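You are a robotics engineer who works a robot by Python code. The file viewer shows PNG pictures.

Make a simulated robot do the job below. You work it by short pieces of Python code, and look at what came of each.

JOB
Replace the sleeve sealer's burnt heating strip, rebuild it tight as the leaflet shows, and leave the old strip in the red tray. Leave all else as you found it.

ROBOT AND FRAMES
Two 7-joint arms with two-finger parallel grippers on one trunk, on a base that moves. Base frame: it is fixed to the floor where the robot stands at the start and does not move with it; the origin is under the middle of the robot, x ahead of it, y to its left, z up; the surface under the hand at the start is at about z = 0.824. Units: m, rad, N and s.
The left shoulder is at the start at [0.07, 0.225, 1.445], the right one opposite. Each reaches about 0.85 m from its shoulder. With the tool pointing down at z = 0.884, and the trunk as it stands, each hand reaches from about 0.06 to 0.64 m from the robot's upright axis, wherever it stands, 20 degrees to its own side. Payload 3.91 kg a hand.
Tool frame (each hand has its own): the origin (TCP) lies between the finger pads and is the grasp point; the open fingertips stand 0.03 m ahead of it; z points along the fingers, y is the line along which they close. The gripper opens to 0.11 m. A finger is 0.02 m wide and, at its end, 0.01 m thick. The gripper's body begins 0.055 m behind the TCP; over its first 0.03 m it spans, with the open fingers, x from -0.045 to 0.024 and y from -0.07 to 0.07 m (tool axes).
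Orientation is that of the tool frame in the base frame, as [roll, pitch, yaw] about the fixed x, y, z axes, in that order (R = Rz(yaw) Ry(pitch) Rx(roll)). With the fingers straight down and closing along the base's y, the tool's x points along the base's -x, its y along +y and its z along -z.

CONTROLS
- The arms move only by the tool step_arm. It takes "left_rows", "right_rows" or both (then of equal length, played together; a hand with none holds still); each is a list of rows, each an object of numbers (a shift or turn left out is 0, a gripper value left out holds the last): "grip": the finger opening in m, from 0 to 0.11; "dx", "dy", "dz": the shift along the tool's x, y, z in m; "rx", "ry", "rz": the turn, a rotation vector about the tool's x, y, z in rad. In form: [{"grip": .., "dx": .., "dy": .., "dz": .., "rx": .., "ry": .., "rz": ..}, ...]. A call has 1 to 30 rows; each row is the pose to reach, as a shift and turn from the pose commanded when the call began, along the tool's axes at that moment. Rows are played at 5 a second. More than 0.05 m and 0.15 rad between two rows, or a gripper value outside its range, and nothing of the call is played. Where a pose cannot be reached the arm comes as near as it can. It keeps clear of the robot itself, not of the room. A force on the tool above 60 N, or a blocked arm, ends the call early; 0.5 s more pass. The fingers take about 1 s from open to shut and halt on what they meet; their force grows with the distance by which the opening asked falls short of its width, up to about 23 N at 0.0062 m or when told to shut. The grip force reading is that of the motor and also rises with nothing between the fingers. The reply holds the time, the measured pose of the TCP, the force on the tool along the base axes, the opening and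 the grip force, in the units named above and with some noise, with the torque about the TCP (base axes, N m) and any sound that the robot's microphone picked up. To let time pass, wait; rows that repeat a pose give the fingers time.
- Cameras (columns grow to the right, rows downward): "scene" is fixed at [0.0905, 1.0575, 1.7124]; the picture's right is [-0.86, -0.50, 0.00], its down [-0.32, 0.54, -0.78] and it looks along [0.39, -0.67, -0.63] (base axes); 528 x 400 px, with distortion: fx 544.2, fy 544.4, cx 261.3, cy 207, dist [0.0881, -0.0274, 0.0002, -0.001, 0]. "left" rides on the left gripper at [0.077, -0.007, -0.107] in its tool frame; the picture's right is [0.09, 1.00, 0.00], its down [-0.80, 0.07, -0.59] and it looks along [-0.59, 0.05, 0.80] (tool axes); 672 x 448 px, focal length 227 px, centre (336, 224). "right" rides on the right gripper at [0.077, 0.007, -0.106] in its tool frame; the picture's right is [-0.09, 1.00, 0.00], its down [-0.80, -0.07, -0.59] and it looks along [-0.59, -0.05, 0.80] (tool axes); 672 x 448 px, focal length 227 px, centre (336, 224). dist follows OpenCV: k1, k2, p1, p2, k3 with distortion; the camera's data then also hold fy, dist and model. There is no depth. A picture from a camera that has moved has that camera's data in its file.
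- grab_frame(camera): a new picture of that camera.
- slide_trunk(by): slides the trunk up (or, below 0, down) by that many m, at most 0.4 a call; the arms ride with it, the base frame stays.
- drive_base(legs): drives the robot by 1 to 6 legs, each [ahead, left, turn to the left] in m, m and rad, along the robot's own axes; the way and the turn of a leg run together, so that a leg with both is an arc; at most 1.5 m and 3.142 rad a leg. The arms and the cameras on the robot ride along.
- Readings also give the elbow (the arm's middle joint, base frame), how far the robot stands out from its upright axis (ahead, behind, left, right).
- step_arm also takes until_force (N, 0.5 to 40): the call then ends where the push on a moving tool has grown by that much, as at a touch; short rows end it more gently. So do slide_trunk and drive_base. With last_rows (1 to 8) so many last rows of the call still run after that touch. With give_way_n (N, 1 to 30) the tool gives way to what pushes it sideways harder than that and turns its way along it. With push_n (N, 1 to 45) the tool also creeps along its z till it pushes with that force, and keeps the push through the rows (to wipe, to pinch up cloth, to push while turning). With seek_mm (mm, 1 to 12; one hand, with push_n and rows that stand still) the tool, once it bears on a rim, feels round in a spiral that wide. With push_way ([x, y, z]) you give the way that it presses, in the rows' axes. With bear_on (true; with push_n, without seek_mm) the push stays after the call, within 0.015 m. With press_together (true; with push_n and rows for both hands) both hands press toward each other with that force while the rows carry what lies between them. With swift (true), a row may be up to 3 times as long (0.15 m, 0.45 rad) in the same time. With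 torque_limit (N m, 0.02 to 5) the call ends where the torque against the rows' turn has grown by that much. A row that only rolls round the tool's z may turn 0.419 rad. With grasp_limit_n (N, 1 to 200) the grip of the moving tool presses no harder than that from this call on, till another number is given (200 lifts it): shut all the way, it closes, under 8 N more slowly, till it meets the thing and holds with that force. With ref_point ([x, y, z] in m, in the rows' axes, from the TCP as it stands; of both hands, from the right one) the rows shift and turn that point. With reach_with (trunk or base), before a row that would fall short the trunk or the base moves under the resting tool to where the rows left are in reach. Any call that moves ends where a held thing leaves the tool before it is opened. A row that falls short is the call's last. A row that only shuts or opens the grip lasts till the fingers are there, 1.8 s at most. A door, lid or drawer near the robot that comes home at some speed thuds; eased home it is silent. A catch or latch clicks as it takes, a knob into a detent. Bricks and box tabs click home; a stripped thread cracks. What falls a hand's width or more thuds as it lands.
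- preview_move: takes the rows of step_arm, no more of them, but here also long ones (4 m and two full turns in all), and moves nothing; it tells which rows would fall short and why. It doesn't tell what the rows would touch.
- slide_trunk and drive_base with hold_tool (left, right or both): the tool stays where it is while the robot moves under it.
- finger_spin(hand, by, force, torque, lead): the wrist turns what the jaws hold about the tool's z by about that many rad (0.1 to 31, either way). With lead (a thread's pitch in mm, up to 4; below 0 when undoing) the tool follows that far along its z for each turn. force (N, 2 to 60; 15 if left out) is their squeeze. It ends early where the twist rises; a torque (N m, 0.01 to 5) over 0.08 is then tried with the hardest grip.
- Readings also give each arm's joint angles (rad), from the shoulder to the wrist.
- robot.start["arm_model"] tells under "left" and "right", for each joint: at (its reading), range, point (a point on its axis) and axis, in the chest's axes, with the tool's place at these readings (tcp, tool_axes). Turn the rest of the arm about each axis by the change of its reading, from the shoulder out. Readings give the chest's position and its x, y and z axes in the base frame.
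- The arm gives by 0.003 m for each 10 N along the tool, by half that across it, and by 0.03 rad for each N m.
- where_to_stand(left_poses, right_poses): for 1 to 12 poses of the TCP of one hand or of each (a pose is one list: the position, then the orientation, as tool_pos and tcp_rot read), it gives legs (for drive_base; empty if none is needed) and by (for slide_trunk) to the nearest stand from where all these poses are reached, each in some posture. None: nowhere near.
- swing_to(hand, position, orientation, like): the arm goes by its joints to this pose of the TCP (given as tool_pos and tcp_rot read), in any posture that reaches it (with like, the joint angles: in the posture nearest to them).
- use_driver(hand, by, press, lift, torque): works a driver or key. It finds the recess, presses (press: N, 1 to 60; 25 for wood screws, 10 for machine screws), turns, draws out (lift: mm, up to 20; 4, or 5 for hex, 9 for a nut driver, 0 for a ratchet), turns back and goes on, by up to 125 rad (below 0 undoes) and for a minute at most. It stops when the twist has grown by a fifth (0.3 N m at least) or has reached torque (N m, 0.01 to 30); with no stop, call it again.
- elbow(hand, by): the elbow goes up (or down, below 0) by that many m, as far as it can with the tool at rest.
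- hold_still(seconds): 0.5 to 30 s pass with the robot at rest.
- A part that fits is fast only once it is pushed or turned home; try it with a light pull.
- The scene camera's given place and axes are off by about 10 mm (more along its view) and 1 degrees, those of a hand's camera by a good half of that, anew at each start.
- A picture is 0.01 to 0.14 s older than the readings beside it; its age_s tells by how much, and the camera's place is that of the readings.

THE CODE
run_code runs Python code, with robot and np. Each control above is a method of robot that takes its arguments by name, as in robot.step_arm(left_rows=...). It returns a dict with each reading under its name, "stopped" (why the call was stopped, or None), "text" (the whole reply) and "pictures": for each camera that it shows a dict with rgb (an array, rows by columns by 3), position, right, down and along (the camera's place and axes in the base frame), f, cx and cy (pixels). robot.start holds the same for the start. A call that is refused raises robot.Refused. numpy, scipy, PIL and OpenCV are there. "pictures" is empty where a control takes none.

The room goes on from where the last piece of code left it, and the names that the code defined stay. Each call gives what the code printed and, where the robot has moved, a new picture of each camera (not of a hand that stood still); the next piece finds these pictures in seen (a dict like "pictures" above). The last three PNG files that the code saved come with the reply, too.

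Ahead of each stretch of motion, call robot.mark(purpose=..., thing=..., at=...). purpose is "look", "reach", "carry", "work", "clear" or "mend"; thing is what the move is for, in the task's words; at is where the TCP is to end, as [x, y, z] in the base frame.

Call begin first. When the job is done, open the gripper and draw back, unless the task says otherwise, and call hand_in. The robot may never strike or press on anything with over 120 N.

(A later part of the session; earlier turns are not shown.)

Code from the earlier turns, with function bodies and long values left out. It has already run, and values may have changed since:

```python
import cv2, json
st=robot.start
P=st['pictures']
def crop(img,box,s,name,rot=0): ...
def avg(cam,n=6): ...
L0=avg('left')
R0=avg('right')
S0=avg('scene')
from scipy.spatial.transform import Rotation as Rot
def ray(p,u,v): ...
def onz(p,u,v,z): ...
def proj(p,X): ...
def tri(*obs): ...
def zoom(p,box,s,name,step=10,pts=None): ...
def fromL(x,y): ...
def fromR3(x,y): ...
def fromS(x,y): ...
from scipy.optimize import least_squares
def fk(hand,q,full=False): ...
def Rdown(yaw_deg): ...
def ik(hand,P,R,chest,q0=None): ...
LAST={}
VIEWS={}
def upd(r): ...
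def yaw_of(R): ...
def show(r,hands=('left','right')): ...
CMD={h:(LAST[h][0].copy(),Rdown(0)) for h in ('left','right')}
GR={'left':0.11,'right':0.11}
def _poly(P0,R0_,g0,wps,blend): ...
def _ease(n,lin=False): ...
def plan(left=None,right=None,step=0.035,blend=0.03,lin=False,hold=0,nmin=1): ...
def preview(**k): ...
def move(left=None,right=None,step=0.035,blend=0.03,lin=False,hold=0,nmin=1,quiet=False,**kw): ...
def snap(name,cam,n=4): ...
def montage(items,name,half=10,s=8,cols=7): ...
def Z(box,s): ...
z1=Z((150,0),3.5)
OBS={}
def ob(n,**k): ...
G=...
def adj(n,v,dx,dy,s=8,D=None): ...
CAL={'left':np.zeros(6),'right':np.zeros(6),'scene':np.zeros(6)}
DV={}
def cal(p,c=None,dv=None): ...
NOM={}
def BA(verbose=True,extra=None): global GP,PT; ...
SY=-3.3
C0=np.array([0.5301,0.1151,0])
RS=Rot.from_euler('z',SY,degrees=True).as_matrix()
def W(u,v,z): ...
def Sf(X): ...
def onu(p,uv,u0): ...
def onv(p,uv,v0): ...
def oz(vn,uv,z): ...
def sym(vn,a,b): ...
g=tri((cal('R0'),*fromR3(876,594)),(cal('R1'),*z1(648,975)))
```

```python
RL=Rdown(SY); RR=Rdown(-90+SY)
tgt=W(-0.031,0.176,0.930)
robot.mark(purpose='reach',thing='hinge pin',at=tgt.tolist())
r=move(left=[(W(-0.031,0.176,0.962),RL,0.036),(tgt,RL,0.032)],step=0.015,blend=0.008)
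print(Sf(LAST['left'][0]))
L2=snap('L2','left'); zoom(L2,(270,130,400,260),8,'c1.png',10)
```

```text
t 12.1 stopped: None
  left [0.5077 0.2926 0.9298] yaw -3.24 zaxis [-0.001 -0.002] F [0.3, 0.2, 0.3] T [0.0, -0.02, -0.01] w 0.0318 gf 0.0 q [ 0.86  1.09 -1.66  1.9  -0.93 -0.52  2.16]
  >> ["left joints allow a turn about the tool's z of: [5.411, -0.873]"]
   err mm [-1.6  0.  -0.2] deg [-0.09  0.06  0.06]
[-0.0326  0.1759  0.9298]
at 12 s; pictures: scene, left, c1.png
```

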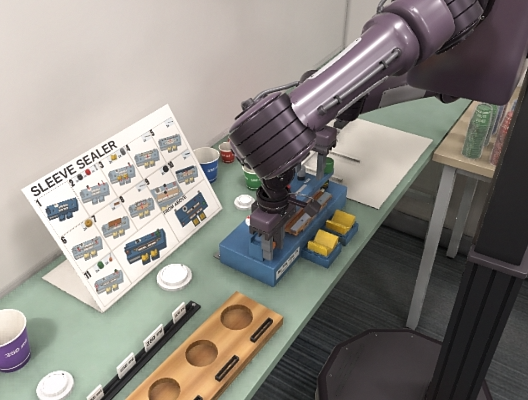

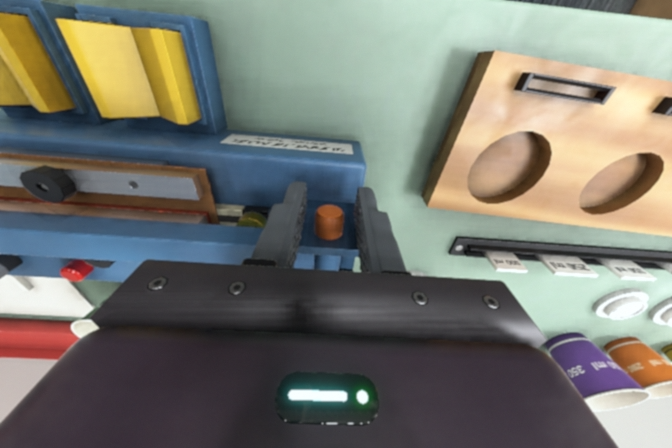

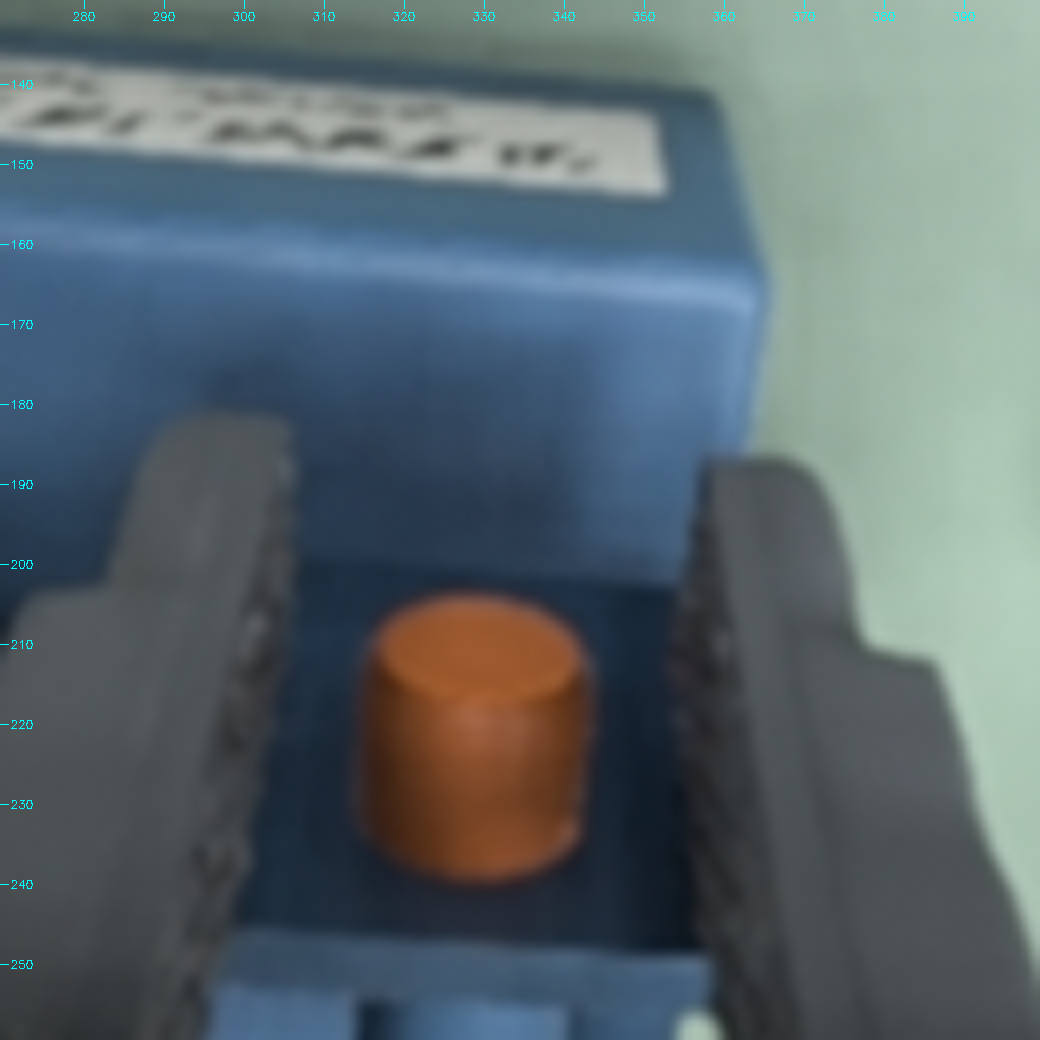

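```python
X,e=tri((cal('L2'),329.3,210.3),(cal('L1'),333.7,178.3),(cal('L0'),330.8,170.3)); print(Sf(X),e, oz('L2',(329.3,210.3),0.921))
def sync(h,f=1.0):
    CMD[h]=(CMD[h][0]+f*(LAST[h][0]-CMD[h][0]),CMD[h][1])
sync('left')
def grip(h,g,n=1,quiet=False,**kw):
    r=upd(robot.step_arm(**{h+'_rows':[{'grip':g}]*n},**kw)); GR[h]=g
    if not quiet: show(r,[h])
    return r
robot.mark(purpose='work',thing='hinge pin',at=W(-0.09,0.176,0.930).tolist())
r=move(left=[(W(-0.0308,0.176,0.930),RL,0.0)],nmin=1,hold=4)
print(Sf(LAST['left'][0]))
```

```text
[-0.0393  0.175   0.9315] [0.5, 0.6, 0.2] [-0.0327  0.1746  0.921 ]
t 13.2 stopped: None
  left [0.5113 0.2937 0.9314] yaw -3.24 zaxis [-0.003 -0.003] F [-0.7, -1.2, 0.2] T [0.0, 0.01, 0.01] w 0.017 gf 23.1 q [ 0.86  1.09 -1.66  1.89 -0.94 -0.51  2.16]
  >> ["left joints allow a turn about the tool's z of: [5.411, -0.873]"]
   err mm [1.8 1.1 1.4] deg [-0.2   0.18  0.06]
[-0.029   0.1772  0.9314]
at 13 s; pictures: scene, left
```

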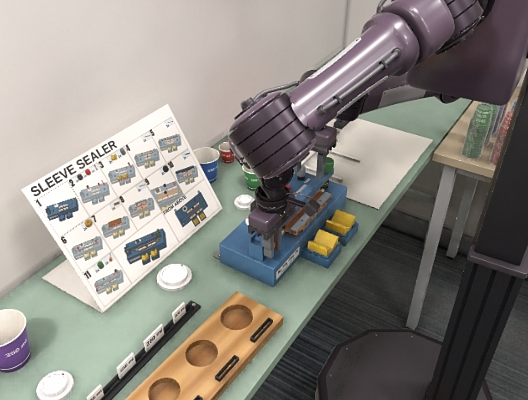

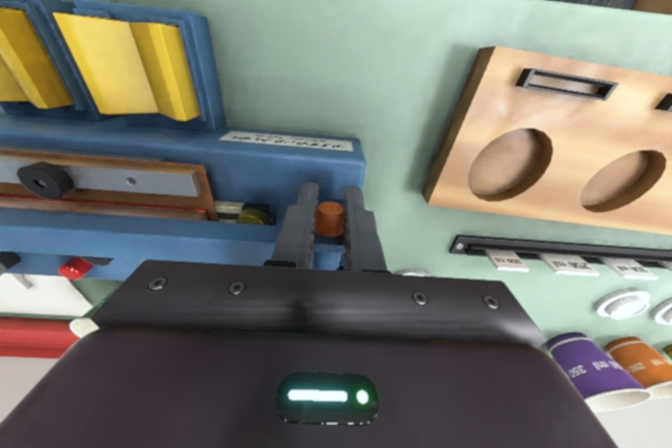

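```python
for cam in ('left','right'):
    fr=[robot.grab_frame(camera=cam)['pictures'][cam] for i in range(8)]
    print(cam); print(np.array([np.r_[f['position'],f['along'],f['right']] for f in fr]))
print(LAST['r']['text'])
L3=snap('L3','left'); 
for n in ('FN','FHL'): print(n,proj(cal('L2'),PT[n]),proj(cal('L3'),PT[n]))
montage([(n,v,proj(cal(v),PT[n])) for v in ('L2','L3') for n in ('FN','FHL','bFL','bFL2','y1a','red','y2a')],'c1.png')
```

```text
left
[[ 0.4325  0.2912  1.0379  0.5907  0.0146 -0.8067 -0.0321  0.9995 -0.0055]
 [ 0.4325  0.2912  1.0379  0.5907  0.0146 -0.8067 -0.0321  0.9995 -0.0055]
 [ 0.4325  0.2912  1.0379  0.5907  0.0146 -0.8067 -0.0321  0.9995 -0.0055]
 [ 0.4325  0.2912  1.0379  0.5907  0.0146 -0.8067 -0.0321  0.9995 -0.0055]
 [ 0.4325  0.2912  1.0379  0.5907  0.0146 -0.8067 -0.0321  0.9995 -0.0055]
 [ 0.4325  0.2912  1.0379  0.5907  0.0146 -0.8067 -0.0321  0.9995 -0.0055]
 [ 0.4325  0.2912  1.0379  0.5907  0.0146 -0.8067 -0.0321  0.9995 -0.0055]
 [ 0.4325  0.2912  1.0379  0.5907  0.0146 -0.8067 -0.0321  0.9995 -0.0055]]
right
[[ 0.5445  0.1506  1.1006 -0.0842 -0.5958 -0.7986  0.9906 -0.1369 -0.0022]
 [ 0.5445  0.1506  1.1006 -0.0842 -0.5958 -0.7986  0.9906 -0.1369 -0.0022]
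 [ 0.5445  0.1506  1.1006 -0.0842 -0.5958 -0.7986  0.9906 -0.1369 -0.0022]
 [ 0.5445  0.1506  1.1006 -0.0842 -0.5958 -0.7986  0.9906 -0.1369 -0.0022]
 [ 0.5445  0.1506  1.1006 -0.0842 -0.5958 -0.7986  0.9906 -0.1369 -0.0022]
 [ 0.5445  0.1506  1.1006 -0.0842 -0.5958 -0.7986  0.9906 -0.1369 -0.0022]
 [ 0.5445  0.1506  1.1006 -0.0842 -0.5958 -0.7986  0.9906 -0.1369 -0.0022]
 [ 0.5445  0.1506  1.1006 -0.0842 -0.5958 -0.7986  0.9906 -0.1369 -0.0022]]
clock: 13.2
left_tool_pos: [0.5113, 0.2937, 0.9314]
left_tcp_rot: [-3.138, -0.003, 3.085]
left_ft_force: [-0.7, -1.2, 0.2]
left_mean force: [-0.21, -0.54, 0.1]
left_torque: [0.0, 0.01, 0.01]
left_grip_width: 0.017
left_grasp_force: 23.1
left_joint angles: [0.857, 1.091, -1.656, 1.892, -0.937, -0.51, 2.162]
left_elbow: [0.3859, 0.5109, 1.341]
right_tool_pos: [0.5347, 0.0738, 0.9961]
right_tcp_rot: [-3.137, 0.007, 1.522]
right_ft_force: [0.9, 0.5, 1.1]
right_mean force: [-0.18, -0.06, -0.23]
right_torque: [-0.01, 0.01, 0.02]
right_grip_width: 0.0495
right_grasp_force: 0.1
right_joint angles: [0.126, 0.054, -1.03, 1.696, 0.73, -1.772, 1.922]
right_elbow: [0.3162, -0.1951, 1.1478]
left joints allow a turn about the tool's z of: [5.411, -0.873]
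trunk travel left (down, up): [-0.942, -0.002]
robot x, y, heading: [0.2004, 0.0301, 0.002]
stands out: [0.395, 0.265, 0.554, 0.291]
chest position: [0.2019, 0.0328, 1.447]
chest axes: [[1.0, -0.0015, -0.0027], [0.0015, 1.0, -0.0016], [0.0027, 0.0016, 1.0]]
FN [ 47.2228 183.1664] [ 44.081  182.9059]
FHL [136.6007 181.1612] [133.9524 180.8989]
at 13 s; pictures: c1.png
```

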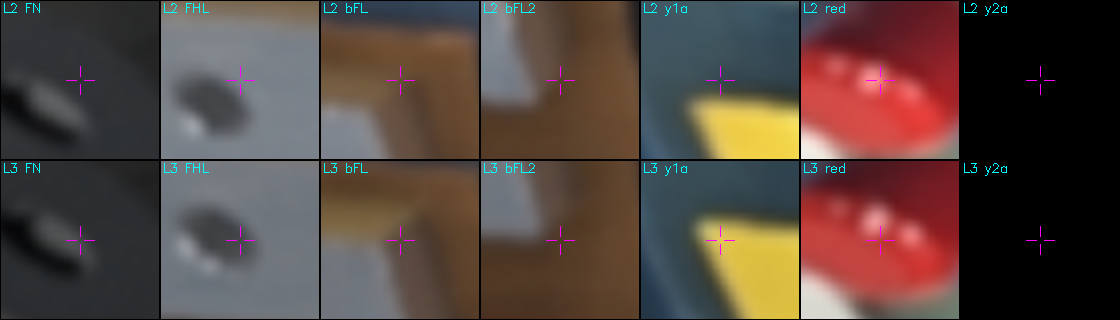

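```python
def rel(p):
    tp,tR=p['tool']; A=np.stack([p['right'],p['down'],p['along']],1); N=NOM[p['cam']]; A0=np.stack([N['right'],N['down'],N['along']],1)
    return (tR.T@(p['position']-tp)*1000).round(1), np.degrees(Rot.from_matrix(tR.T@A@A0.T).as_rotvec()).round(2)
for v in VIEWS:
    if v[0]!='S': print(v,VIEWS[v]['position'],VIEWS[v]['tool'][0],rel(VIEWS[v]))
print({k:v.get('age_s') for k,v in seen.items()}); print({k:v['position'] for k,v in seen.items()})
print({k:(v['position'],v['age_s']) for k,v in LAST['r']['pictures'].items()})
```

```text
L0 [0.4165 0.2861 1.1328] [0.4926 0.2931 1.0268] (array([  76.3,   -7.1, -105.8]), array([ 0.,  0., -0.]))
R0 [ 0.3925 -0.0456  1.1036] [ 0.4698 -0.0518  0.9988] (array([  77.3,    6.1, -104.8]), array([-0.,  0., -0.]))
L1 [0.4308 0.2883 1.0823] [0.5068 0.2915 0.975 ] (array([  76.1,   -7.1, -107. ]), array([ 0.14, -0.26,  0.02]))
R1 [0.5445 0.1506 1.1006] [0.5346 0.0738 0.9961] (array([  76.5,    5.7, -105.1]), array([-0.09, -0.27,  0.06]))
L2 [0.4318 0.2897 1.0385] [0.5077 0.2926 0.9298] (array([  75.7,   -7.4, -108.6]), array([ 0.29,  0.03, -0.09]))
L3 [0.4325 0.2912 1.0379] [0.5113 0.2937 0.9314] (array([  78.9,   -7.3, -106.2]), array([ 0.26, -0.03, -0.01]))
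{'scene': 0.1, 'right': 0.121, 'left': 0.114}
{'scene': array([0.0905, 1.0575, 1.7124]), 'right': array([0.5445, 0.1506, 1.1006]), 'left': array([0.4325, 0.2912, 1.0379])}
{}
at 13 s; pictures: none, as the robot has not moved
```

```python
def viaTool(p):
    tp,tR=p['tool']; N=NOM[p['cam']]; q=dict(p)
    q['position']=tp+tR@N['position']
    for k in ('right','down','along'): q[k]=tR@N[k]
    return q
def track(a,b,uvs,guess=None,win=15):
    A=cv2.cvtColor(VIEWS[a]['rgb'],cv2.COLOR_RGB2GRAY).astype(np.float32);B=cv2.cvtColor(VIEWS[b]['rgb'],cv2.COLOR_RGB2GRAY).astype(np.float32)
    B=B*(A.mean()/B.mean())
    p0=np.float32(uvs).reshape(-1,1,2); p1=p0.copy() if guess is None else np.float32(guess).reshape(-1,1,2)
    q,s,e=cv2.calcOpticalFlowPyrLK(A.clip(0,255).astype(np.uint8),B.clip(0,255).astype(np.uint8),p0,p1,winSize=(win,win),maxLevel=1,flags=cv2.OPTFLOW_USE_INITIAL_FLOW)
    return q.reshape(-1,2)
uv=np.array([[132.9,184],[44,186],[60,18],[188,125],[352,154],[221,142],[425,201],[495,52],[519,73],[458,247],[74,271]])
zz=[0.9,0.911,0.87,0.86,0.86,0.86,0.845,0.845,0.845,0.83,0.893]
q=track('L2','L3',uv)
for nm,fn in (('cam',lambda v:cal(v)),('tool',lambda v:cal(viaTool(VIEWS[v])))):
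    X=np.array([onz(fn('L2'),*a,z) for a,z in zip(uv,zz)])
    print(nm,(proj(fn('L3'),X)-q).round(1).tolist())
print((q-uv).round(1).tolist())
for nm,fn in (('cam',lambda v:cal(v)),('tool',lambda v:cal(viaTool(VIEWS[v])))):
    print(nm,proj(fn('L2'),PT['FHL'])-uv[0],proj(fn('L3'),PT['FHL'])-q[0])
```

```text
cam [[-0.9, 3.5], [-0.8, 3.5], [-0.6, 4.8], [-1.5, 3.2], [-1.2, 2.8], [-1.1, 2.8], [-1.1, 1.8], [-1.9, 3.2], [-2.0, 3.2], [-0.8, 1.7], [-0.3, 2.2]]
tool [[-0.5, -2.5], [-0.4, -3.1], [0.4, -2.3], [-1.0, -2.1], [-0.9, -1.9], [-0.7, -2.3], [-0.9, -1.9], [-1.6, -1.9], [-1.8, -1.7], [-0.7, -1.2], [-0.3, -2.2]]
[[-1.7, -3.8], [-2.3, -3.8], [-2.8, -5.8], [-0.7, -3.6], [-0.2, -3.3], [-0.8, -3.1], [0.4, -1.9], [1.1, -4.5], [1.5, -4.3], [0.5, -1.5], [-1.5, -2.1]]
cam [ 3.7007 -2.8388] [2.7905 0.6931]
tool [-0.7936  0.2624] [-1.2526 -2.176 ]
at 13 s; pictures: none, as the robot has not moved
```

```python
HOME={}
HOME['pin']=(CMD['left'][0].copy(),CMD['left'][1].copy())
ERR={'left':[],'right':[]}
tgt=CMD['left'][0]+RS@np.array([-0.052,0,0])
robot.mark(purpose='work',thing='hinge pin',at=tgt.tolist())
r=move(left=[(tgt,RL)],step=0.005,until_force=22)
L4=snap('L4','left'); zoom(L4,(200,130,420,290),5,'c1.png',10)
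crop(avg('scene')['rgb'],(220,170,340,290),8,'c2.png')
```

```text
t 16.3 stopped: None
  left [0.4585 0.2964 0.93  ] yaw -3.24 zaxis [-0.003 -0.003] F [1.0, -0.1, 0.0] T [-0.01, 0.03, -0.01] w 0.017 gf 22.7 q [ 0.81  1.18 -1.73  2.02 -0.83 -0.59  2.14]
  >> ["left joints allow a turn about the tool's z of: [5.411, -0.873]"]
   err mm [0.9 0.8 0. ] deg [-0.2   0.18  0.06]
at 16 s; pictures: scene, left, c1.png, c2.png
```

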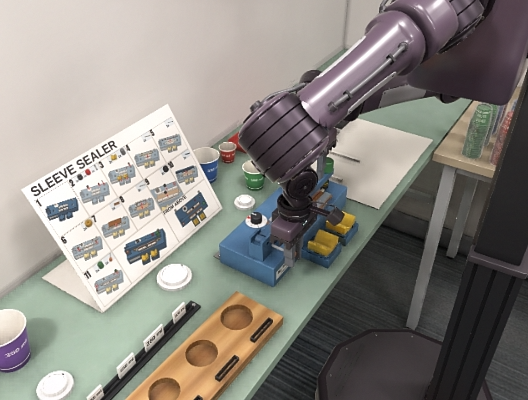

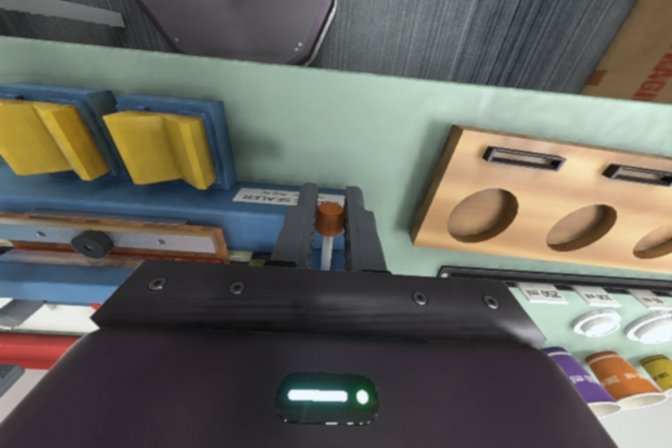

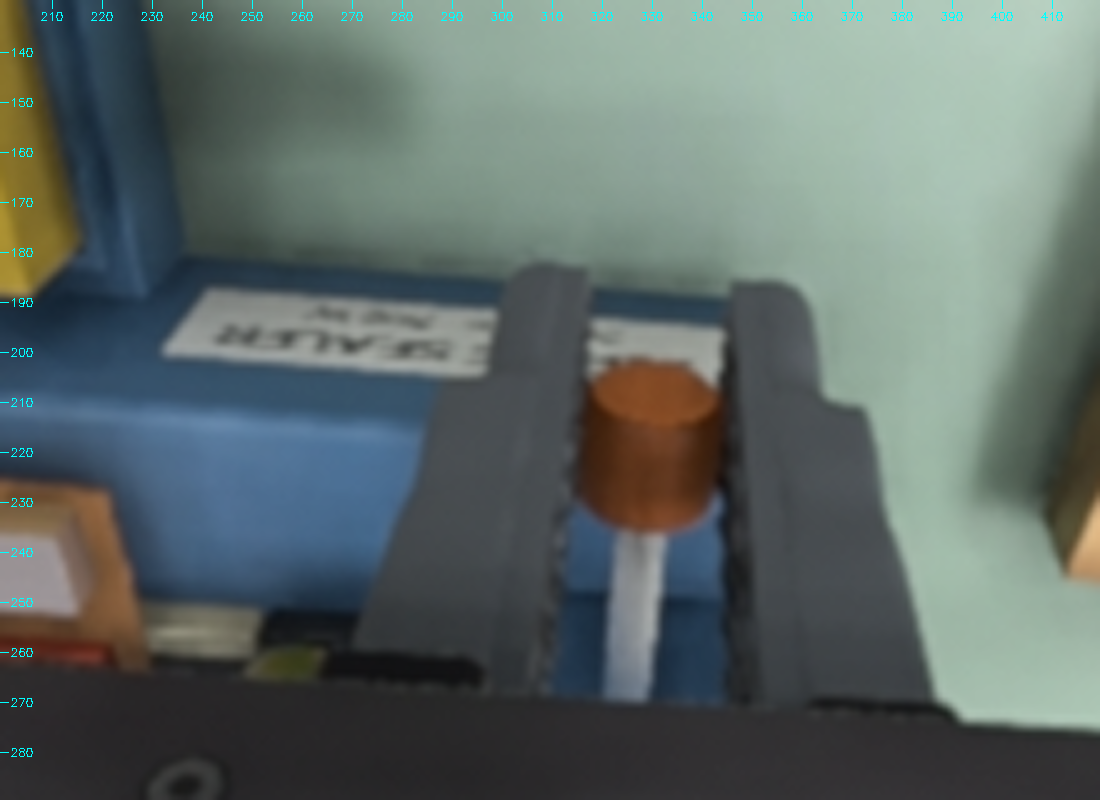

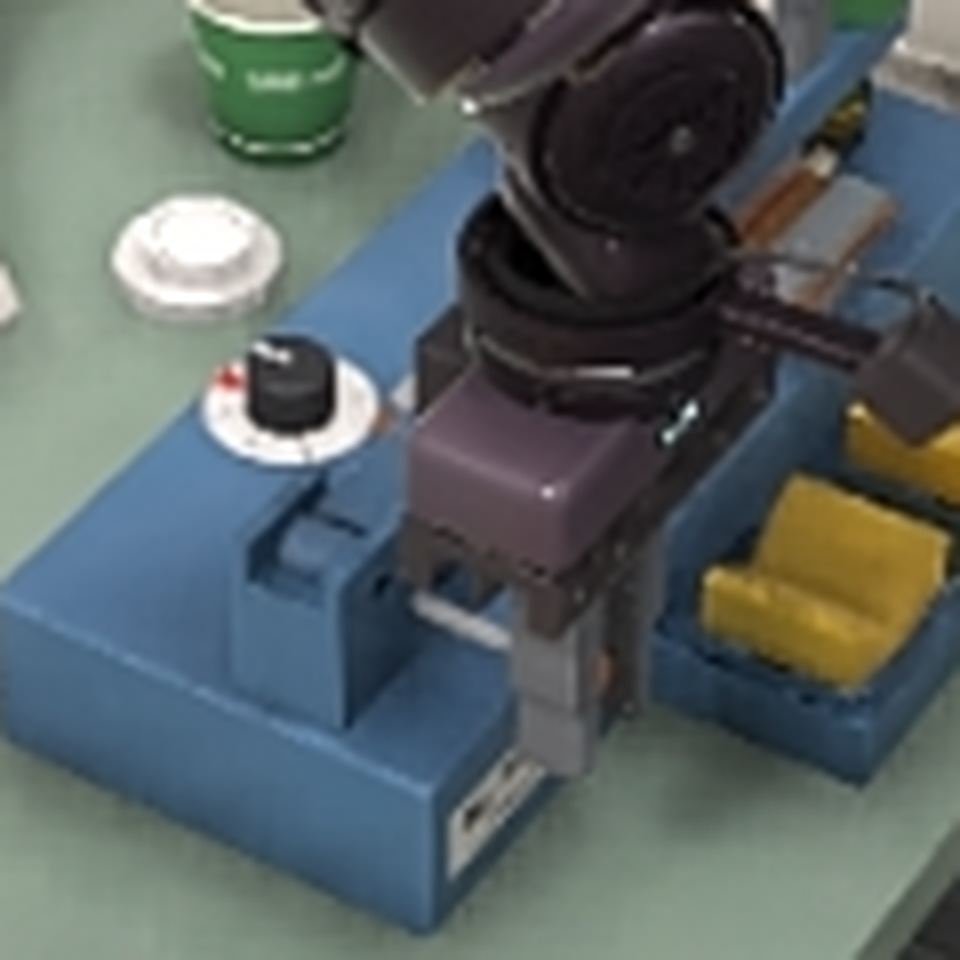

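```python
# exact nominal mounts; each view's tool pose = mean of its two noisy readings
for h,s in (('left',-1),('right',1)):
    A=np.array([[-s*0.0878,0.9961,0],[-0.8023,-s*0.070,-0.593],[-0.5905,-s*0.053,0.805]]).T
    U,_,Vt=np.linalg.svd(A);A=U@Vt
    NOM[h].update(position=np.array([0.077,s*0.007,-0.1065]),right=A[:,0],down=A[:,1],along=A[:,2])
def fuse(p):
    if p['cam']=='scene' or 'T' in p: return
    N=NOM[p['cam']]; A0=np.stack([N['right'],N['down'],N['along']],1); A=np.stack([p['right'],p['down'],p['along']],1)
    Rc=Rot.from_matrix(A@A0.T); tp,tR=p['tool']
    Rm=Rot.concatenate([Rc,Rot.from_matrix(tR)]).mean().as_matrix()
    pc=p['position']-Rc.as_matrix()@N['position']
    p['T']=((pc+tp)/2,Rm); p['raw']={k:p[k] for k in ('position','right','down','along')}; p['pc']=pc
    p['position']=p['T'][0]+Rm@N['position']
    for k in ('right','down','along'): p[k]=Rm@N[k]
for v in VIEWS: fuse(VIEWS[v])
def snap(name,cam,n=4):
    p=avg(cam,n); p['cam']=cam
    if cam!='scene':
        p['tool']=(LAST[cam][0].copy(),LAST[cam][1].copy()); p['grip']=LAST[cam+'_g']; p['cmd']=(CMD[cam][0].copy(),CMD[cam][1].copy()); fuse(p)
        print(name,'T',Sf(p['T'][0]),'cmd',Sf(p['cmd'][0]),'cam-cmd',((p['pc']-p['cmd'][0])*1000).round(1),'read-cmd',((p['tool'][0]-p['cmd'][0])*1000).round(1))
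    VIEWS[name]=p; DV.pop(name,None); return p
for v in ('L1','L2','L3','L4','R1'): print(v,Sf(VIEWS[v]['pc']),Sf(VIEWS[v]['tool'][0]))
tgt=W(0,0.023,0.938)
k=dict(left=[(W(-0.095,0.205,0.95),RL)],right=[(W(0,0.023,0.985),RR,0.04),(W(0,0.023,0.962),RR,0.036)])
rows,_=plan(**k,step=0.025,blend=0.015); t=robot.preview_move(**rows)['text']; print(t)
if 'every row' in t:
    robot.mark(purpose='reach',thing='sealer arm',at=tgt.tolist())
    r=move(**k,step=0.025,blend=0.015)
    R2=snap('R2','right'); L5=snap('L5','left')
    zoom(R2,(220,0,440,290),4,'c1.png',20,pts=proj(cal('R2'),[PT['FN'],PT['RN'],PT['FHL'],PT['FHR'],PT['bFL'],PT['red']]))
```

```text
L1 [-0.032   0.1746  0.9759] [-0.0334  0.1748  0.975 ]
L2 [-0.0313  0.1754  0.9319] [-0.0326  0.1759  0.9298]
L3 [-0.0308  0.1767  0.9312] [-0.029   0.1772  0.9314]
L4 [-0.0819  0.1768  0.9303] [-0.0819  0.1769  0.93  ]
R1 [ 0.0057 -0.0419  0.995 ] [ 0.0069 -0.041   0.9961]
every row is in reach
t 18.3 stopped: None
  left [0.4479 0.3248 0.9503] yaw -3.24 zaxis [-0.003 -0.003] F [0.6, 0.0, -0.8] T [-0.04, 0.0, 0.0] w 0.017 gf 23.0 q [ 0.82  1.32 -1.72  2.09 -0.82 -0.55  2.08]
  right [0.5298 0.1361 0.962 ] yaw -93.25 zaxis [ 0.003 -0.004] F [0.2, -0.7, 0.0] T [-0.03, 0.04, -0.03] w 0.0366 gf 0.1 q [ 0.11 -0.12 -1.03  1.46  0.6  -1.62  2.06]
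  >> ["left joints allow a turn about the tool's z of: [5.061, -0.873]", "right joints allow a turn about the tool's z of: [0.0, -2.269]"]
   err mm [ 0.8 -0.4  0.3] deg [-0.2   0.18  0.06]
   err mm [-1.6 -2.   0. ] deg [-0.24 -0.19  0.05]
R2 T [-0.0016  0.0209  0.9619] cmd [-0.     0.023  0.962] cam-cmd [-1.8 -2.1 -0.1] read-cmd [-1.6 -2.   0. ]
L5 T [-0.094   0.2048  0.9506] cmd [-0.095  0.205  0.95 ] cam-cmd [ 1.1 -0.2  0.9] read-cmd [ 0.8 -0.4  0.3]
at 18 s; pictures: scene, right, left, c1.png
```

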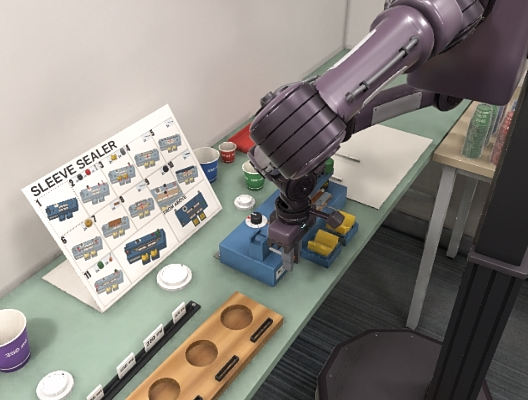

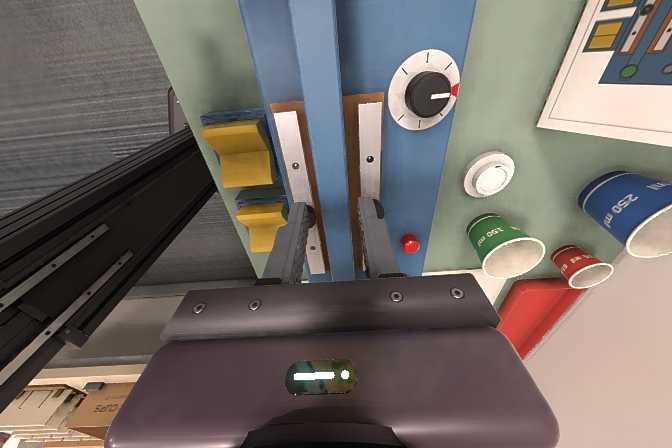

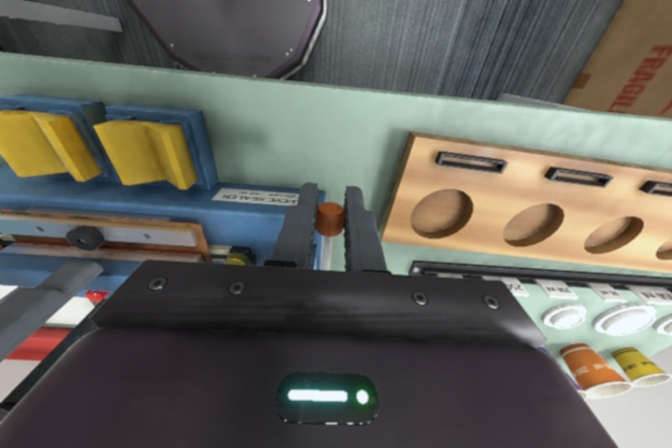

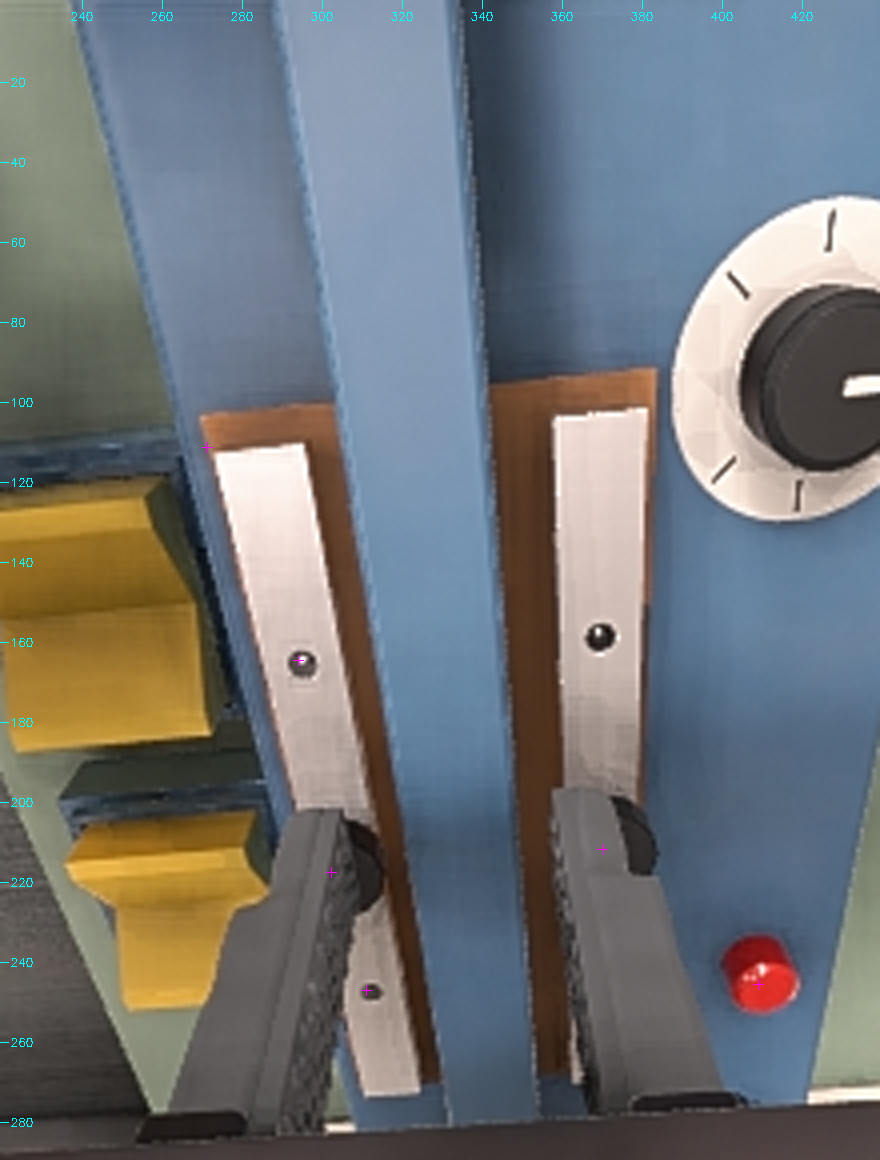

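```python
z2=Z((220,0),4)
ob('FHL',R2=z2(302,663),L2=(132.9,184.0),L3=(131.2,180.5)); ob('FHR',R2=z2(371,991)); ob('bFL',R2=z2(215,452),L2=(194.0,0)); ob('bFL2',R2=z2(303,443)); ob('bFR',R2=z2(365,1095))
del OBS['bFL']['L2']
ob('red',R2=z2(763,987)); ob('y1a',R2=z2(16,752)); ob('y2a',R2=z2(127,1010)); ob('y2b',R2=z2(65,860))
ob('RHL',R2=z2(600,636),R1=z1(718,220))
for v,off in (('L2',{'bFL':(-28,27),'bFL2':(-21,26),'y1a':(-35,20)}),('L3',{'bFL':(-18,3),'bFL2':(-16,-3),'y1a':(-28,-21)})):
    q=dict(VIEWS[v]); q.update(VIEWS[v]['raw'])
    # offsets were read against the earlier projection (raw camera pose, first nominal)
    for n,o in off.items(): OBS[n][v]=tuple(proj(cal(q,CAL['left']),PT[n])+np.array(o)/8)
src=open(__file__).read() if False else None
import inspect
SIGV=(0.0007,0.002)
def BA(verbose=True,only=None):
    global PT,GP
    names=[n for n in OBS if len(OBS[n])>=2]
    vs=sorted({v for n in names for v in OBS[n] if VIEWS[v]['cam']!='scene'})
    X0=np.array([PT[n] if n in PT else tri(*[(cal(v),*uv) for v,uv in OBS[n].items()])[0] for n in names])
    x0=np.r_[CAL['left'],CAL['right'],CAL['scene'],GP,np.concatenate([DV.get(v,np.zeros(6)) for v in vs]),X0.ravel()]
    def unpack(x):
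        return {'left':x[:6],'right':x[6:12],'scene':x[12:18]},x[18:25],dict(zip(vs,x[25:25+6*len(vs)].reshape(-1,6))),dict(zip(names,x[25+6*len(vs):].reshape(-1,3)))
    byv={}
    for n in names:
        for v,uv in OBS[n].items(): byv.setdefault(v,[]).append((n,uv))
    def f(x,lab=False):
        C,g,dv,X=unpack(x); res=[];labs=[]
        for v,l in byv.items():
            cam=cal(VIEWS[v],C[VIEWS[v]['cam']],dv.get(v))
            res+=list(((np.atleast_2d(proj(cam,[X[n] for n,_ in l]))-np.array([uv for _,uv in l]))/0.5).ravel()); labs+=[(n,v) for n,_ in l]
        tc={h:cal(NOM[h],C[h]) for h in ('left','right')}
        for n,d in G.items():
            for v,uv in d.items():
                w=VIEWS[v]['grip']/2+g[6]
                T={'s1':(g[0],-g[2],g[1]),'s2':(g[0],-g[3],g[1]),'s3':(g[0],g[3],g[1]),'s4':(g[0],g[2],g[1]),'tipA':(g[4],-w,g[5]),'tipB':(g[4],w,g[5]),'tipA2':(-g[4],-w,g[5]),'tipB2':(-g[4],w,g[5])}[n]
                res+=list((proj(tc[VIEWS[v]['cam']],T)-uv)/(0.6 if n[0]=='s' else 2.0 if n[-1]=='2' else 1.0)); labs.append((n,v))
        if lab: return labs,np.array(res).reshape(-1,2)
        for h in C: res+=list(C[h][:3]/0.012)+list(C[h][3:]/0.015)
        for v in vs: res+=list(dv[v][:3]/SIGV[0])+list(dv[v][3:]/SIGV[1])
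        res+=[(g[5]-0.03)/0.001,g[6]/0.001,(g[4]-0.01)/0.002]
        return np.array(res)
    s=least_squares(f,x0,loss='soft_l1',f_scale=1.5,x_scale=0.001,max_nfev=25)
    C,g,dv,X=unpack(s.x); CAL.update({k:v.copy() for k,v in C.items()}); DV.update(dv); PT=X; GP=g
    sd=np.sqrt(np.diag(np.linalg.pinv(s.jac.T@s.jac)))
    labs,res=f(s.x,True)
    if verbose:
        for h in C: print(h,(C[h][:3]*1000).round(1),np.degrees(C[h][3:]).round(2))
        print('g',g,'rms',np.sqrt((res**2).mean()))
        print('big',[(l,r.round(1).tolist()) for l,r in zip(labs,res) if np.abs(r).max()>2.5])
        for n in names:
            if only is None or n in only: print(n,Sf(X[n]),(unpack(sd)[3][n]*1000).round(1))
def toolof(v):
    c=cal(v); t=cal(NOM[VIEWS[v]['cam']]); A=np.stack([c['right'],c['down'],c['along']],1); A0=np.stack([t['right'],t['down'],t['along']],1)
    R=A@A0.T; return c['position']-R@t['position'],R
BA()
for v in ('R1','R2','L1','L2','L3'): p,R=toolof(v); print(v,Sf(p),round(yaw_of(R),2),R[:2,2])
```

```text
left [4.2 1.1 2.5] [ 0.46 -0.21  0.11]
right [  2.1  -7.7 -15.5] [-0.01  0.1   0.28]
scene [ 0. -0. -0.] [0. 0. 0.]
g [ 0.0224 -0.0651  0.0467  0.0256  0.0092  0.03    0.0016] rms 0.43276035099867494
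big []
FN [-0.0299  0.0004  0.9109] [0.5 0.6 1.5]
RN [0.0306 0.0002 0.91  ] [0.6 0.6 1.6]
FHL [-0.0299  0.0453  0.8993] [0.5 0.5 1.5]
FHR [-0.0298 -0.0448  0.8998] [0.6 0.6 1.5]
red [ 0.0753 -0.0596  0.8925] [0.7 0.8 1.7]
bFL [-0.038   0.0854  0.8989] [0.6 0.5 1.5]
bFL2 [-0.0218  0.0856  0.8994] [0.6 0.5 1.5]
bFR [-0.038  -0.0853  0.8991] [0.6 0.7 1.5]
y1a [-0.1132  0.0172  0.8692] [0.6 0.7 1.6]
y1b [-0.1133  0.0732  0.8676] [0.7 0.8 1.6]
y2a [-0.1131 -0.0719  0.8701] [0.8 1.2 1.9]
y2b [-0.1129 -0.0164  0.8687] [0.7 0.7 1.6]
stripH [ 0.1336 -0.2175  0.8325] [1.5 1.5 2.5]
rack [-0.1211  0.2743  0.8343] [ 0.9  4.2 10.9]
rack2 [-0.0009  0.271   0.8451] [ 8.8  7.  18.9]
chk [-0.0117  0.196   0.9336] [5.5 1.2 8.9]
chk2 [-0.0107  0.1553  0.9289] [5.1 1.2 8.6]
RHL [0.0304 0.0455 0.8994] [0.6 0.7 2.2]
R1 [ 0.0065 -0.0415  0.9958] -92.81 [-0.0031 -0.0089]
R2 [-0.0017  0.0212  0.9622] -93.27 [ 0.0025 -0.0039]
L1 [-0.0323  0.1742  0.976 ] -2.68 [-0.0004 -0.0042]
L2 [-0.0327  0.1762  0.9305] -3.2 [-0.0023 -0.0025]
L3 [-0.0302  0.1769  0.9308] -3.2 [-0.0031 -0.0045]
at 18 s; pictures: none, as the robot has not moved
```

```python
C0=W(0.0003,0.0003,0)
def shiftcmd(h,d): CMD[h]=(CMD[h][0]+RS@np.array(d),CMD[h][1])
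shiftcmd('right',[-0.0014,-0.0017,0.0002])
tgt=W(0,0.0235,0.938)
robot.mark(purpose='reach',thing='sealer arm',at=tgt.tolist())
r=move(right=[(tgt,RR,0.031)],step=0.01)
r=grip('right',0.0,1)
R3=snap('R3','right'); L6=snap('L6','left'); HOME['arm']=(CMD['right'][0].copy(),CMD['right'][1].copy())
```

```text
t 20.5 stopped: None
  right [0.5331 0.1404 0.9391] yaw -93.31 zaxis [-0.008  0.   ] F [0.4, 0.0, 0.1] T [0.01, 0.02, -0.03] w 0.0305 gf 0.1 q [ 0.09 -0.13 -0.94  1.4   0.3  -1.56  2.27]
  >> ["right joints allow a turn about the tool's z of: [0.0, -1.571]"]
   err mm [1.3 1.6 1.1] deg [ 0.03  0.43 -0.01]
t 21.1 stopped: None
  right [0.5327 0.1403 0.9392] yaw -93.25 zaxis [-0.     0.003] F [0.1, 1.6, 1.7] T [0.26, -0.04, 0.06] w 0.0213 gf 23.5 q [ 0.09 -0.13 -0.94  1.4   0.3  -1.55  2.27]
  >> ["right joints allow a turn about the tool's z of: [0.0, -1.745]"]
R3 T [0.0011 0.0246 0.9386] cmd [-0.      0.0235  0.938 ] cam-cmd [ 1.4  0.6 -0. ] read-cmd [0.9 1.5 1.2]
L6 T [-0.0944  0.2056  0.9509] cmd [-0.0953  0.2047  0.95  ] cam-cmd [1.2 0.3 0.9] read-cmd [0.6 1.5 1. ]
at 21 s; pictures: scene, right
```

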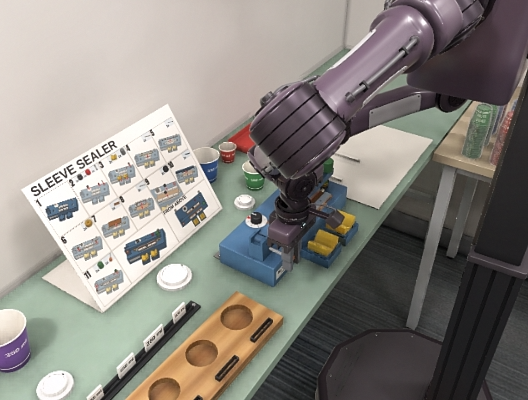

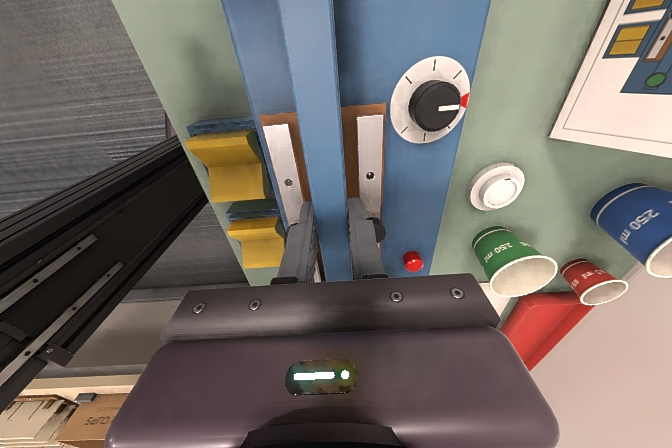

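```python
tgt=W(0,0.0235,0.988)
robot.mark(purpose='carry',thing='sealer arm',at=tgt.tolist())
r=move(right=[(tgt,RR)],step=0.006,until_force=20)
R4=snap('R4','right'); L7=snap('L7','left'); zoom(L7,(0,170,300,330),4.5,'c1.png',20)
crop(avg('scene')['rgb'],(220,130,380,290),7,'c2.png')
```

```text
t 24.0 stopped: None
  right [0.5326 0.1389 0.9882] yaw -93.31 zaxis [-0.001  0.003] F [0.3, -0.7, -3.0] T [0.04, 0.01, -0.02] w 0.0213 gf 22.6 q [ 0.12 -0.1  -0.98  1.55  0.33 -1.7   2.28]
  >> ["right joints allow a turn about the tool's z of: [1.047, -0.873]"]
   err mm [0.8 0.1 0.2] deg [ 0.18  0.08 -0.01]
R4 T [0.0004 0.0231 0.9881] cmd [-0.      0.0235  0.988 ] cam-cmd [ 0.  -0.8 -0. ] read-cmd [0.8 0.1 0.2]
L7 T [-0.0941  0.2054  0.951 ] cmd [-0.0953  0.2047  0.95  ] cam-cmd [1.5 0.1 1. ] read-cmd [0.9 1.2 1.1]
at 24 s; pictures: scene, right, c1.png, c2.png
```

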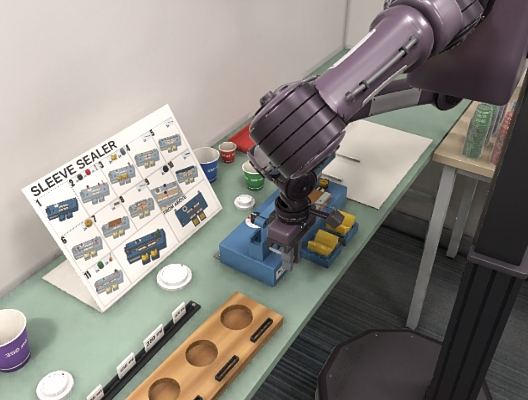

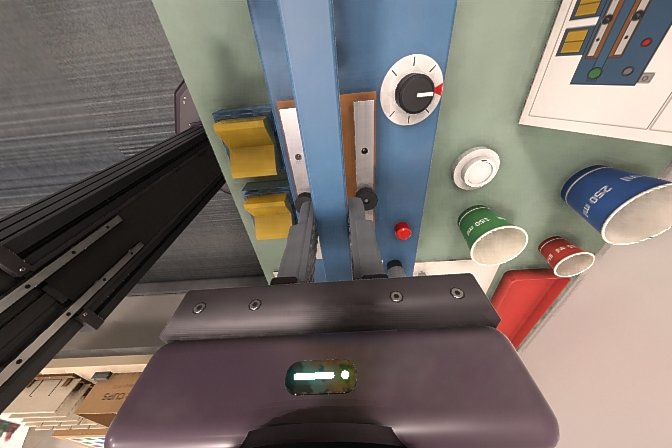

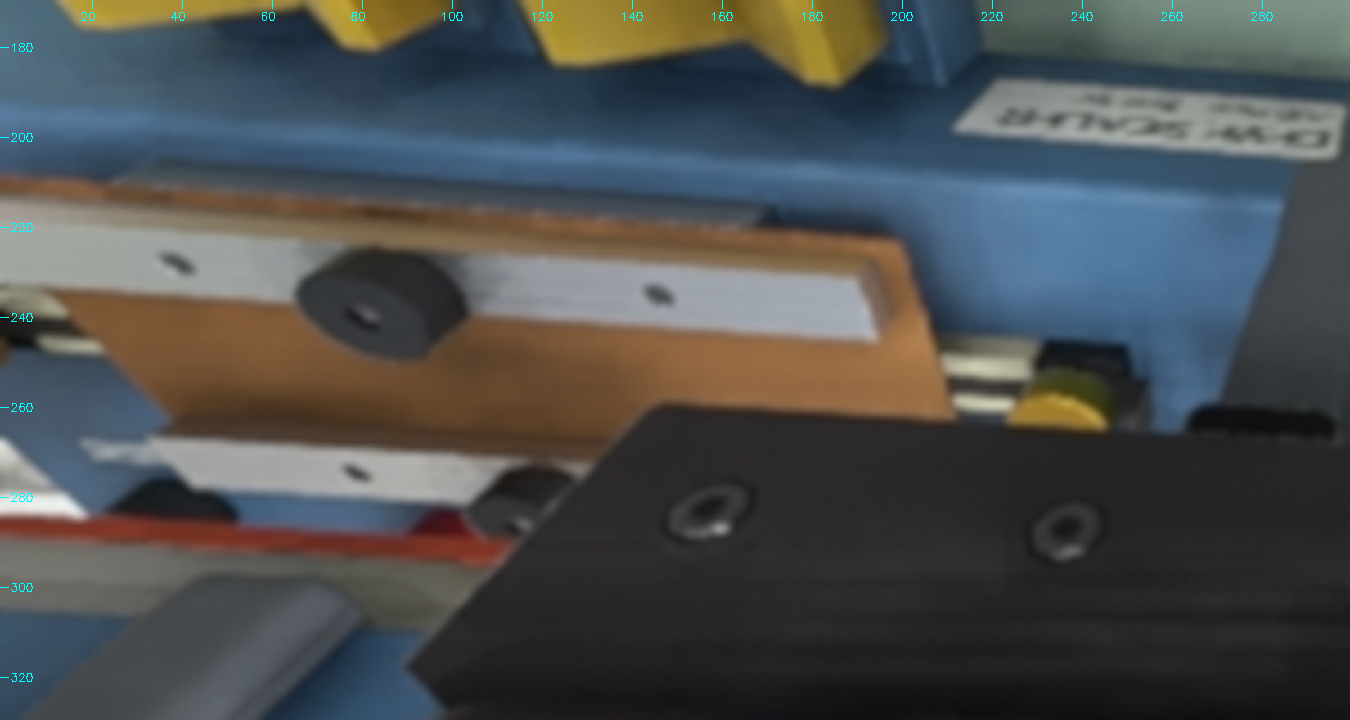

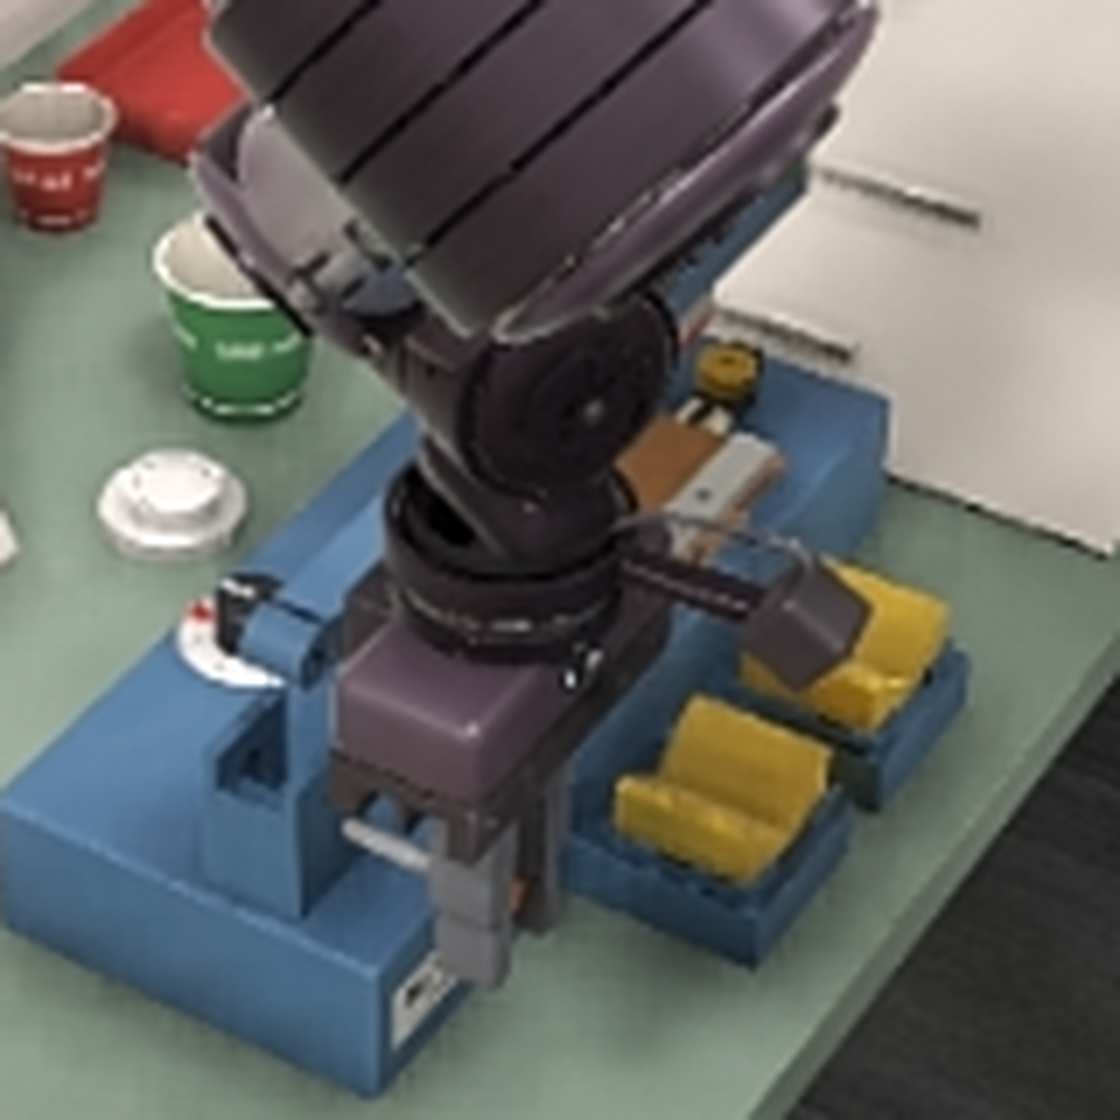

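```python
tgt=W(-0.095,-0.365,0.905)
k=dict(right=[(W(-0.01,-0.06,0.992),RR),(W(-0.095,-0.365,0.985),RR),(tgt,RR)])
rows,_=plan(**k,step=0.035,blend=0.04); t=robot.preview_move(**rows)['text']; print(t)
if 'every row' in t:
    robot.mark(purpose='carry',thing='sealer arm',at=W(-0.095,-0.365,0.87).tolist())
    r=move(**k,step=0.035,blend=0.04)
    R5=snap('R5','right'); L8=snap('L8','left'); S1=snap('S1','scene')
    zoom(R5,(380,60,672,330),4.5,'c1.png',20)
    crop(S1['rgb'],(220,90,440,290),6,'c2.png')
```

```text
right hand would fall short: row 14, 15, 16, 17 (row 14: the arm would meet the robot's body; short by 0.028 m and 0.0 rad; another posture of the arm reaches the last pose; with reach_with the robot looks for a place from which the rows are in reach)
at 24 s; pictures: scene
```

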